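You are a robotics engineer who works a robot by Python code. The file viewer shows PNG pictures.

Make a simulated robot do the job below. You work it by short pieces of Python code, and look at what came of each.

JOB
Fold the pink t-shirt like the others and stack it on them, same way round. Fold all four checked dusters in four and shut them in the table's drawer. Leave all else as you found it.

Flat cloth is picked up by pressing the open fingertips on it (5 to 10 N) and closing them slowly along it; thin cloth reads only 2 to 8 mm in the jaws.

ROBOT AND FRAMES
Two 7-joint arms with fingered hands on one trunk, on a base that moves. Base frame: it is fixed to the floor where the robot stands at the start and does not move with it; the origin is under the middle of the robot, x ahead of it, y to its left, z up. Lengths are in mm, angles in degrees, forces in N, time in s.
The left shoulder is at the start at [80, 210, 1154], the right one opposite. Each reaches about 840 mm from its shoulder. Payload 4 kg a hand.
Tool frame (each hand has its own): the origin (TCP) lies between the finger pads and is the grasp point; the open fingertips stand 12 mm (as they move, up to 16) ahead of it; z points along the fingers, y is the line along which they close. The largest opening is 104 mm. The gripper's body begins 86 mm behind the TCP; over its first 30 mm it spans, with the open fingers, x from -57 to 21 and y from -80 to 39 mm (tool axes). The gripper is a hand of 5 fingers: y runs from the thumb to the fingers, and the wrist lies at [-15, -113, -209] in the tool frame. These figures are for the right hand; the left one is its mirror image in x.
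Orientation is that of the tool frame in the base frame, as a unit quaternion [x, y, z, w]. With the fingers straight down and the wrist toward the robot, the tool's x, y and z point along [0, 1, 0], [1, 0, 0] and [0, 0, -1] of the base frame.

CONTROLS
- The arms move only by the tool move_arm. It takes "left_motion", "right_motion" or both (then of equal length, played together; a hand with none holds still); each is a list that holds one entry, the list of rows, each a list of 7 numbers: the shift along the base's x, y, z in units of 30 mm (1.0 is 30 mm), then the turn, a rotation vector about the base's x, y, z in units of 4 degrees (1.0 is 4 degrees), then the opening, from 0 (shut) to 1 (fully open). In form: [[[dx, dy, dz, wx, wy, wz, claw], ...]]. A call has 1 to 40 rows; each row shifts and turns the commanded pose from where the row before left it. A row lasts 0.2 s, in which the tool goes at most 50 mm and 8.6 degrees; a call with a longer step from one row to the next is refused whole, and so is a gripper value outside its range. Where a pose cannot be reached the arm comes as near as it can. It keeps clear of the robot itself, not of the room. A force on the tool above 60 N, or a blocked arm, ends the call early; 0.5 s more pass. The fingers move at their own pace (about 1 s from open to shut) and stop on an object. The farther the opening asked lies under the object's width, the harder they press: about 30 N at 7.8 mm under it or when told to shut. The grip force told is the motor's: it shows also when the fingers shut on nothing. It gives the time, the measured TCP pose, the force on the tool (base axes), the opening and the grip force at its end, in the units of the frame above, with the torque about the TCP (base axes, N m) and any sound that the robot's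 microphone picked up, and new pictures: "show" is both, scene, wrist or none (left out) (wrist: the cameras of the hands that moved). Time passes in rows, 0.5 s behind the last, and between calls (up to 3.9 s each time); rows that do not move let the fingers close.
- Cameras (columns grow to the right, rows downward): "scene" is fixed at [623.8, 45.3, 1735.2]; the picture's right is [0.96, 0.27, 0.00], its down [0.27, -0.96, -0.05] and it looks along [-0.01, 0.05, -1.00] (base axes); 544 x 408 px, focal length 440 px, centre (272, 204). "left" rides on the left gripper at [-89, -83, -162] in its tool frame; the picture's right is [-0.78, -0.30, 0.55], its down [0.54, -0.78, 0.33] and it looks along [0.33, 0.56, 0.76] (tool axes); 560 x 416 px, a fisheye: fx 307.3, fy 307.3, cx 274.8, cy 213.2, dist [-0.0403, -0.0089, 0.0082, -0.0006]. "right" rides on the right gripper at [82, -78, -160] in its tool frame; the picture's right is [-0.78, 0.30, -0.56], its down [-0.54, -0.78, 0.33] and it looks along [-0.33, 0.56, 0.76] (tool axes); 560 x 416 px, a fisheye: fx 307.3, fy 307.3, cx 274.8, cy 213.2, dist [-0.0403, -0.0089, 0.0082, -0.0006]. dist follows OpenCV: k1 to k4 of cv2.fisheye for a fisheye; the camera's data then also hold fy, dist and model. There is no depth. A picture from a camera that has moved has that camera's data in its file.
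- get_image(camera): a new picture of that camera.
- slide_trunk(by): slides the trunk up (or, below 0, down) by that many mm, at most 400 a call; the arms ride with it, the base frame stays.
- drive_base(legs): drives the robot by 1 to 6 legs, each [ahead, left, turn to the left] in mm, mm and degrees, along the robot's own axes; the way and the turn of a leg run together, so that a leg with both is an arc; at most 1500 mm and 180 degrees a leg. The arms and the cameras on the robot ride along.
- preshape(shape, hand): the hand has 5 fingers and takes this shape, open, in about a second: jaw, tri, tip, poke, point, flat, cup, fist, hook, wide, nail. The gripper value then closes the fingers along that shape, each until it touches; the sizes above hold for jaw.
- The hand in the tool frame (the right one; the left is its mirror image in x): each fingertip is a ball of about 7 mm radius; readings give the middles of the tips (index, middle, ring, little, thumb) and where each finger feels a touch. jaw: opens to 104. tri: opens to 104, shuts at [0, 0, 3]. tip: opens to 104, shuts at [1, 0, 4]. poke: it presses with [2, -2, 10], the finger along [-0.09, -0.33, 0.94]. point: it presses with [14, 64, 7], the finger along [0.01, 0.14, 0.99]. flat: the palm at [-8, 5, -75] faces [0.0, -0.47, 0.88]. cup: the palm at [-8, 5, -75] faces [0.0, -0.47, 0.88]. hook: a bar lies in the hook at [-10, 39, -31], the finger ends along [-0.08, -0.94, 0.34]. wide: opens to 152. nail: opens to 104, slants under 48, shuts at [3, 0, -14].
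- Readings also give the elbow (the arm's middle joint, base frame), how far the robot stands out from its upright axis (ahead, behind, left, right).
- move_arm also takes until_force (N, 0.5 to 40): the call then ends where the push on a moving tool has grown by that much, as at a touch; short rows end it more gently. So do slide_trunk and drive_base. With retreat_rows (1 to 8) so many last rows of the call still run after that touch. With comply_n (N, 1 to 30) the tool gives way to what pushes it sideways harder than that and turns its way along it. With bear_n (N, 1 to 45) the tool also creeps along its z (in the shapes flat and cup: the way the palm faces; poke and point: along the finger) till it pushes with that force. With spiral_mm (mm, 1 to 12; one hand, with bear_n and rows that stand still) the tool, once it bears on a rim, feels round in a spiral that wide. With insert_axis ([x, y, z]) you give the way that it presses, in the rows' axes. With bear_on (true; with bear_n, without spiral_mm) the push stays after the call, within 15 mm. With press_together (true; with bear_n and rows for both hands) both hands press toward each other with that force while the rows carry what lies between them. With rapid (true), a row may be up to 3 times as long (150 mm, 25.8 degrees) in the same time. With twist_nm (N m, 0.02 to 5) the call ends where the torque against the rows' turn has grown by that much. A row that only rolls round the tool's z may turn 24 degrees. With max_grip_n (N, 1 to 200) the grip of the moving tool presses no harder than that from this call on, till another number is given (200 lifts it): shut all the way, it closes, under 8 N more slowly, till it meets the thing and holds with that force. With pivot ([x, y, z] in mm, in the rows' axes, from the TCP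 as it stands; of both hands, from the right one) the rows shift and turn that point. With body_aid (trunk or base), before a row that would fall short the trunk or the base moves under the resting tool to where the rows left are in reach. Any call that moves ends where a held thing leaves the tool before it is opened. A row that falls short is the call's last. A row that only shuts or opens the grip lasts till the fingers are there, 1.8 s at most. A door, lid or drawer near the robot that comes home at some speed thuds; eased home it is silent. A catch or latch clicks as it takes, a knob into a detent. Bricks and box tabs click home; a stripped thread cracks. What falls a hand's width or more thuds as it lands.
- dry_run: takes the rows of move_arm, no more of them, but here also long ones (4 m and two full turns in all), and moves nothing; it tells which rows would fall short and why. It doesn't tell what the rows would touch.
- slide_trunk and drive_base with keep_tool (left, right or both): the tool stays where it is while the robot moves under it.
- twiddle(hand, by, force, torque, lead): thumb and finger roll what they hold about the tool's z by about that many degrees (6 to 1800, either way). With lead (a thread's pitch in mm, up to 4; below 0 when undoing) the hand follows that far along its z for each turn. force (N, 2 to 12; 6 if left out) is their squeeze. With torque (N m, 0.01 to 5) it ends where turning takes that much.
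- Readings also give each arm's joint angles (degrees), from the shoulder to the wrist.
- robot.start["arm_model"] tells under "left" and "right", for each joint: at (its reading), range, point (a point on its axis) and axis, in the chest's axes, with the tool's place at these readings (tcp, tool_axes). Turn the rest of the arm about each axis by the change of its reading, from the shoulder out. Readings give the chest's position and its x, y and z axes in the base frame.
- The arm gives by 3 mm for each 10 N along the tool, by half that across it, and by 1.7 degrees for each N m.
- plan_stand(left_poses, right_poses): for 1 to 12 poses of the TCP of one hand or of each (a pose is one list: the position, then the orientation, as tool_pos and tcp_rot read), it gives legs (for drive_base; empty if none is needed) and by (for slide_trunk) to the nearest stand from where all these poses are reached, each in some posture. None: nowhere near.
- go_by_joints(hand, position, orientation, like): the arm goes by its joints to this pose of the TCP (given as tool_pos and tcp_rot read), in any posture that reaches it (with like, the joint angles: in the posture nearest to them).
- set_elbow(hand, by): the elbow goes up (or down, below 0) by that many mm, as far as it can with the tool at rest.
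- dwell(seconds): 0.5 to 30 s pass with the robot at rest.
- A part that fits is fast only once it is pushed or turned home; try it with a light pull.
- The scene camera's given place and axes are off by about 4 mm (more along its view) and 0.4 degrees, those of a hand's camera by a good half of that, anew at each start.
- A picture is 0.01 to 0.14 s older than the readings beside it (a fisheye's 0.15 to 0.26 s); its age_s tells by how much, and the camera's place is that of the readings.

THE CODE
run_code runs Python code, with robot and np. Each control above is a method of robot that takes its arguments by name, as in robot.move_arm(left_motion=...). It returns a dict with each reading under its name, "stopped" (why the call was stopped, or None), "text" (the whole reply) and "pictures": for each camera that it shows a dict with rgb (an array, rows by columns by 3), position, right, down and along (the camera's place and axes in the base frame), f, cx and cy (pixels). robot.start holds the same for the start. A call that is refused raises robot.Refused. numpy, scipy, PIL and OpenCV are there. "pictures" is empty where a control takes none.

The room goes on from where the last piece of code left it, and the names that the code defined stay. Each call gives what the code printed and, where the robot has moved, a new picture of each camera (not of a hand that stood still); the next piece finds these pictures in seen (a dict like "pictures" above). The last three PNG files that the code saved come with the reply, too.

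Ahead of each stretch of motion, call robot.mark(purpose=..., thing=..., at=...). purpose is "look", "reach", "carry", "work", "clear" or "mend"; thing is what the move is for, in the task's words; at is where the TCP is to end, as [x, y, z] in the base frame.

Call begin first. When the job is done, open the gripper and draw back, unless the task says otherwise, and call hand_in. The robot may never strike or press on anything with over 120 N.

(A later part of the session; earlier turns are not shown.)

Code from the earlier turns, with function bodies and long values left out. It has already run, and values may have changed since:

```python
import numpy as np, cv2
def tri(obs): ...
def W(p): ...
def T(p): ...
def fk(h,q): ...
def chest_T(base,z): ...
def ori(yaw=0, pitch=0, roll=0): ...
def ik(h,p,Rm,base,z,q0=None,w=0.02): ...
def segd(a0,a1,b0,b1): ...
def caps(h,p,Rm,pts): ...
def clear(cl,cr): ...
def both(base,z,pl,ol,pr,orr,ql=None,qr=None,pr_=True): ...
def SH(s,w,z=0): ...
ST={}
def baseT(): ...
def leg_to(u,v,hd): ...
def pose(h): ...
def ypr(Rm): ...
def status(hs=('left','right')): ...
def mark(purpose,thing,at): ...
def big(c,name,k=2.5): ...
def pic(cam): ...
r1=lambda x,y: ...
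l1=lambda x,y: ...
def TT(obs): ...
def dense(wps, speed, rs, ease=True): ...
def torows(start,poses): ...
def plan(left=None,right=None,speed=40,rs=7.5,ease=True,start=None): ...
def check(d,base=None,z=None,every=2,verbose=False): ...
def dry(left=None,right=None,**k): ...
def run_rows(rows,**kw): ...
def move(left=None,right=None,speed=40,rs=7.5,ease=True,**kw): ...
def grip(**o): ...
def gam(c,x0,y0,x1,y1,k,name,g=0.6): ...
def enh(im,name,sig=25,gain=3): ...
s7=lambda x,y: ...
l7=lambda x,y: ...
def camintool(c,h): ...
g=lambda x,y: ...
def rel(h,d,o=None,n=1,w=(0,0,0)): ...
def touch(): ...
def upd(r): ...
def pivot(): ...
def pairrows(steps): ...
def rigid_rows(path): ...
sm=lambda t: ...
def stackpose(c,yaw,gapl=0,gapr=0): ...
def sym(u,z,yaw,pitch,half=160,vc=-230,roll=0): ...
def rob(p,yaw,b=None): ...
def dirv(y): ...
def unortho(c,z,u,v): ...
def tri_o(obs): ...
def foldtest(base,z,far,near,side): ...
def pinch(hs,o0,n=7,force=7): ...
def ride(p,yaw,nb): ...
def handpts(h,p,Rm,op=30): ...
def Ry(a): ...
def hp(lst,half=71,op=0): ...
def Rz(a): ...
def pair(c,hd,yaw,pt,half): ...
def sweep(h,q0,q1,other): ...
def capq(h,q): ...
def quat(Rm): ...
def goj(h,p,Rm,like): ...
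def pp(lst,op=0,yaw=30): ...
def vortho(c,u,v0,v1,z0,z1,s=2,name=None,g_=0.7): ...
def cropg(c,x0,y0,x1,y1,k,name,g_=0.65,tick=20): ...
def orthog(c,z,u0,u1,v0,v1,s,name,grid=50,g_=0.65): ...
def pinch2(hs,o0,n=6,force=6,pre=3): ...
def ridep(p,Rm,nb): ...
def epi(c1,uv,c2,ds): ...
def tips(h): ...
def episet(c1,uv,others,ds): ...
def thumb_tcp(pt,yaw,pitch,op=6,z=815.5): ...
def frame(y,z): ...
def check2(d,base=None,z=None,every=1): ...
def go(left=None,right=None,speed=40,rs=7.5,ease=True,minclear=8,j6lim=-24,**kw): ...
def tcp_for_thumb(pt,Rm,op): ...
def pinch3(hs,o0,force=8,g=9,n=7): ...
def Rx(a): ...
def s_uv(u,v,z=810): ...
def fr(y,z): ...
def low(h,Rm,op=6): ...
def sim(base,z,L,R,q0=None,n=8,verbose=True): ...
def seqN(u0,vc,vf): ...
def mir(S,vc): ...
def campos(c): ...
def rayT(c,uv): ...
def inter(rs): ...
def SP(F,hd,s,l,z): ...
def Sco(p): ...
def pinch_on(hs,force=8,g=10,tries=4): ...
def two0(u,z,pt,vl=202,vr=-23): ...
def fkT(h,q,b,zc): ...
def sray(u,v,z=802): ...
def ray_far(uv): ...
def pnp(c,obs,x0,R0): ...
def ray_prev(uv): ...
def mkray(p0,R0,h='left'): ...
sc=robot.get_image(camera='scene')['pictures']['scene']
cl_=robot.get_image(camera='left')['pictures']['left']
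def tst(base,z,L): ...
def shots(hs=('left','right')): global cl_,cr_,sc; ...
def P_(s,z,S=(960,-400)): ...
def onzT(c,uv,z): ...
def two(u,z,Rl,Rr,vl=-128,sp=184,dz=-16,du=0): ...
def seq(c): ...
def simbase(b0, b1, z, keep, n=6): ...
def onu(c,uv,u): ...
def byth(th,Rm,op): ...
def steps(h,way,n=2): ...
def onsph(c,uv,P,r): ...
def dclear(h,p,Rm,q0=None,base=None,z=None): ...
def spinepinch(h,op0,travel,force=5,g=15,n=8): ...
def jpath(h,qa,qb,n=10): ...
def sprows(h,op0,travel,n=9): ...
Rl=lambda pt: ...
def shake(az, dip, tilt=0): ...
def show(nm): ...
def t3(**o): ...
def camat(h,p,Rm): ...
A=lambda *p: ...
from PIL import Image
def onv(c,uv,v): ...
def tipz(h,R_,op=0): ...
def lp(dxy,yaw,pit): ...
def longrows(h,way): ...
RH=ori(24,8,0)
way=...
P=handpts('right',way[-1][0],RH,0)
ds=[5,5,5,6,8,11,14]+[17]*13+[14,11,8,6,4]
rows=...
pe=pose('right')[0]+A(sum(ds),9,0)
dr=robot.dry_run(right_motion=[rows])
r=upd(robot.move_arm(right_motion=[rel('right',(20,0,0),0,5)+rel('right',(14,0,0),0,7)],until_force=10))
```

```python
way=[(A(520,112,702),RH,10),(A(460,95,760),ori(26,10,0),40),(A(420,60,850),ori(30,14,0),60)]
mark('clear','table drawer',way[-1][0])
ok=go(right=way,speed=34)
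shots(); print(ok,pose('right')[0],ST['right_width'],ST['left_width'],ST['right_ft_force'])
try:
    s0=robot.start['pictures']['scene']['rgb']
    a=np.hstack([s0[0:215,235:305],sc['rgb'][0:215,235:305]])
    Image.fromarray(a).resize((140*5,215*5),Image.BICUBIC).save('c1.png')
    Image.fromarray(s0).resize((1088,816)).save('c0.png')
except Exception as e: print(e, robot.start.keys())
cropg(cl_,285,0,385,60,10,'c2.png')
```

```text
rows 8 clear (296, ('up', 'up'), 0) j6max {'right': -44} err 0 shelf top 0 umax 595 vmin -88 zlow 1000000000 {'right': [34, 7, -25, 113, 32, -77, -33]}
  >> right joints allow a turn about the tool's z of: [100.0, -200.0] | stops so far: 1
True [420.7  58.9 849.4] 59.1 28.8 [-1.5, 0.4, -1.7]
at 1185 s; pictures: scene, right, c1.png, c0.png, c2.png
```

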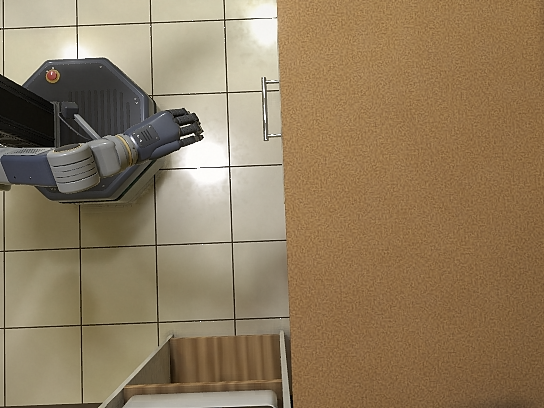

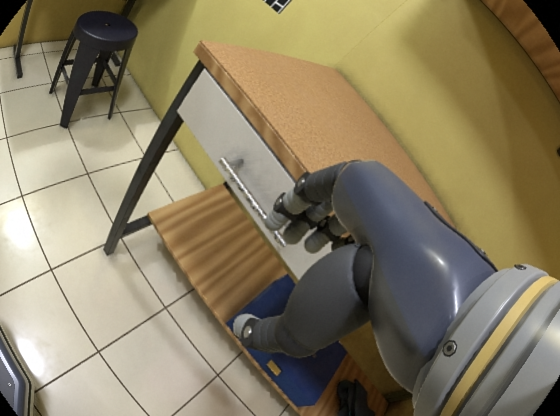

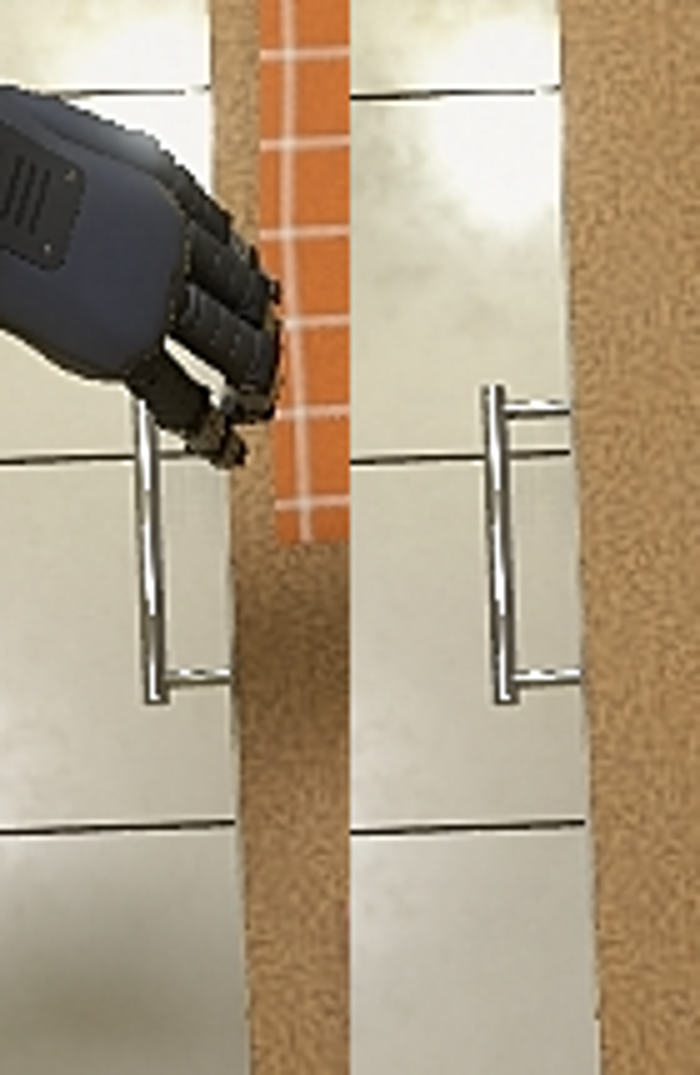

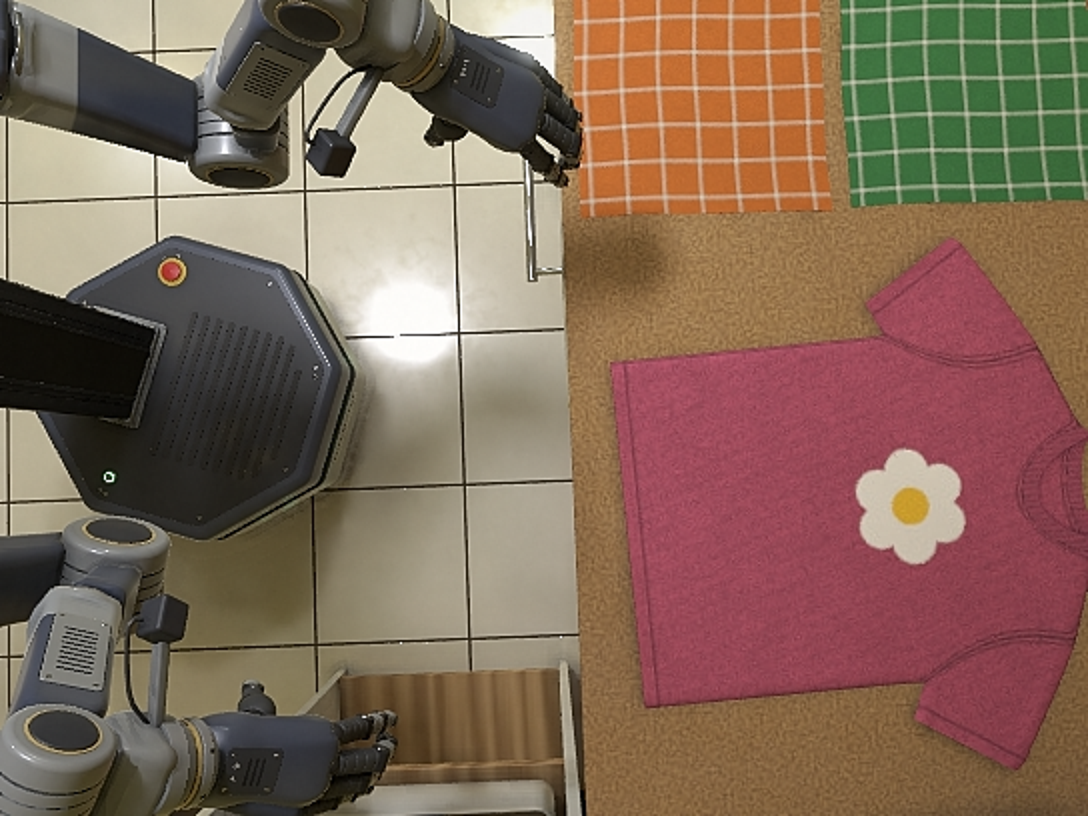

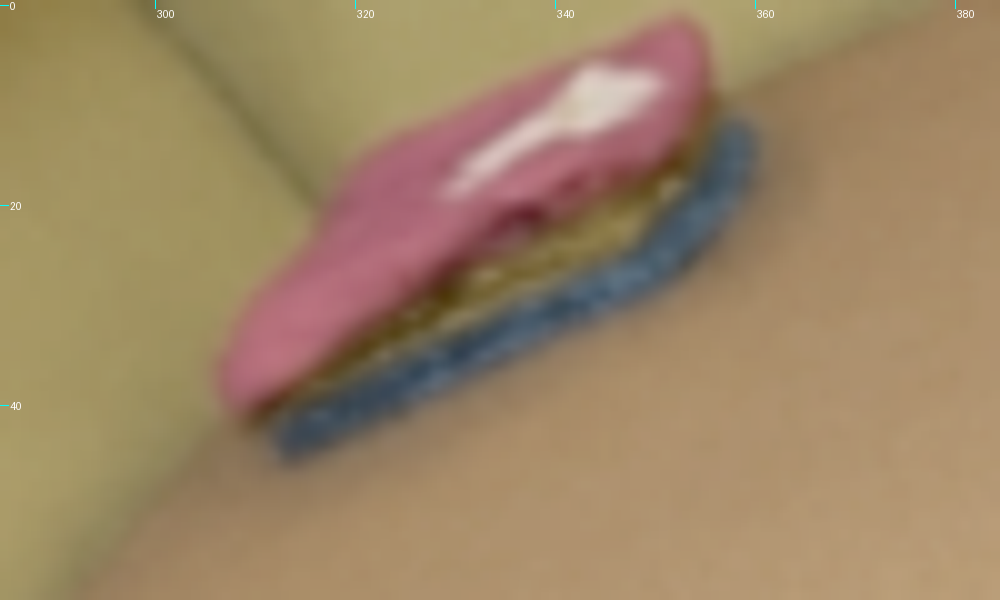

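Request:
hand_in()

```text
Handed in.
```

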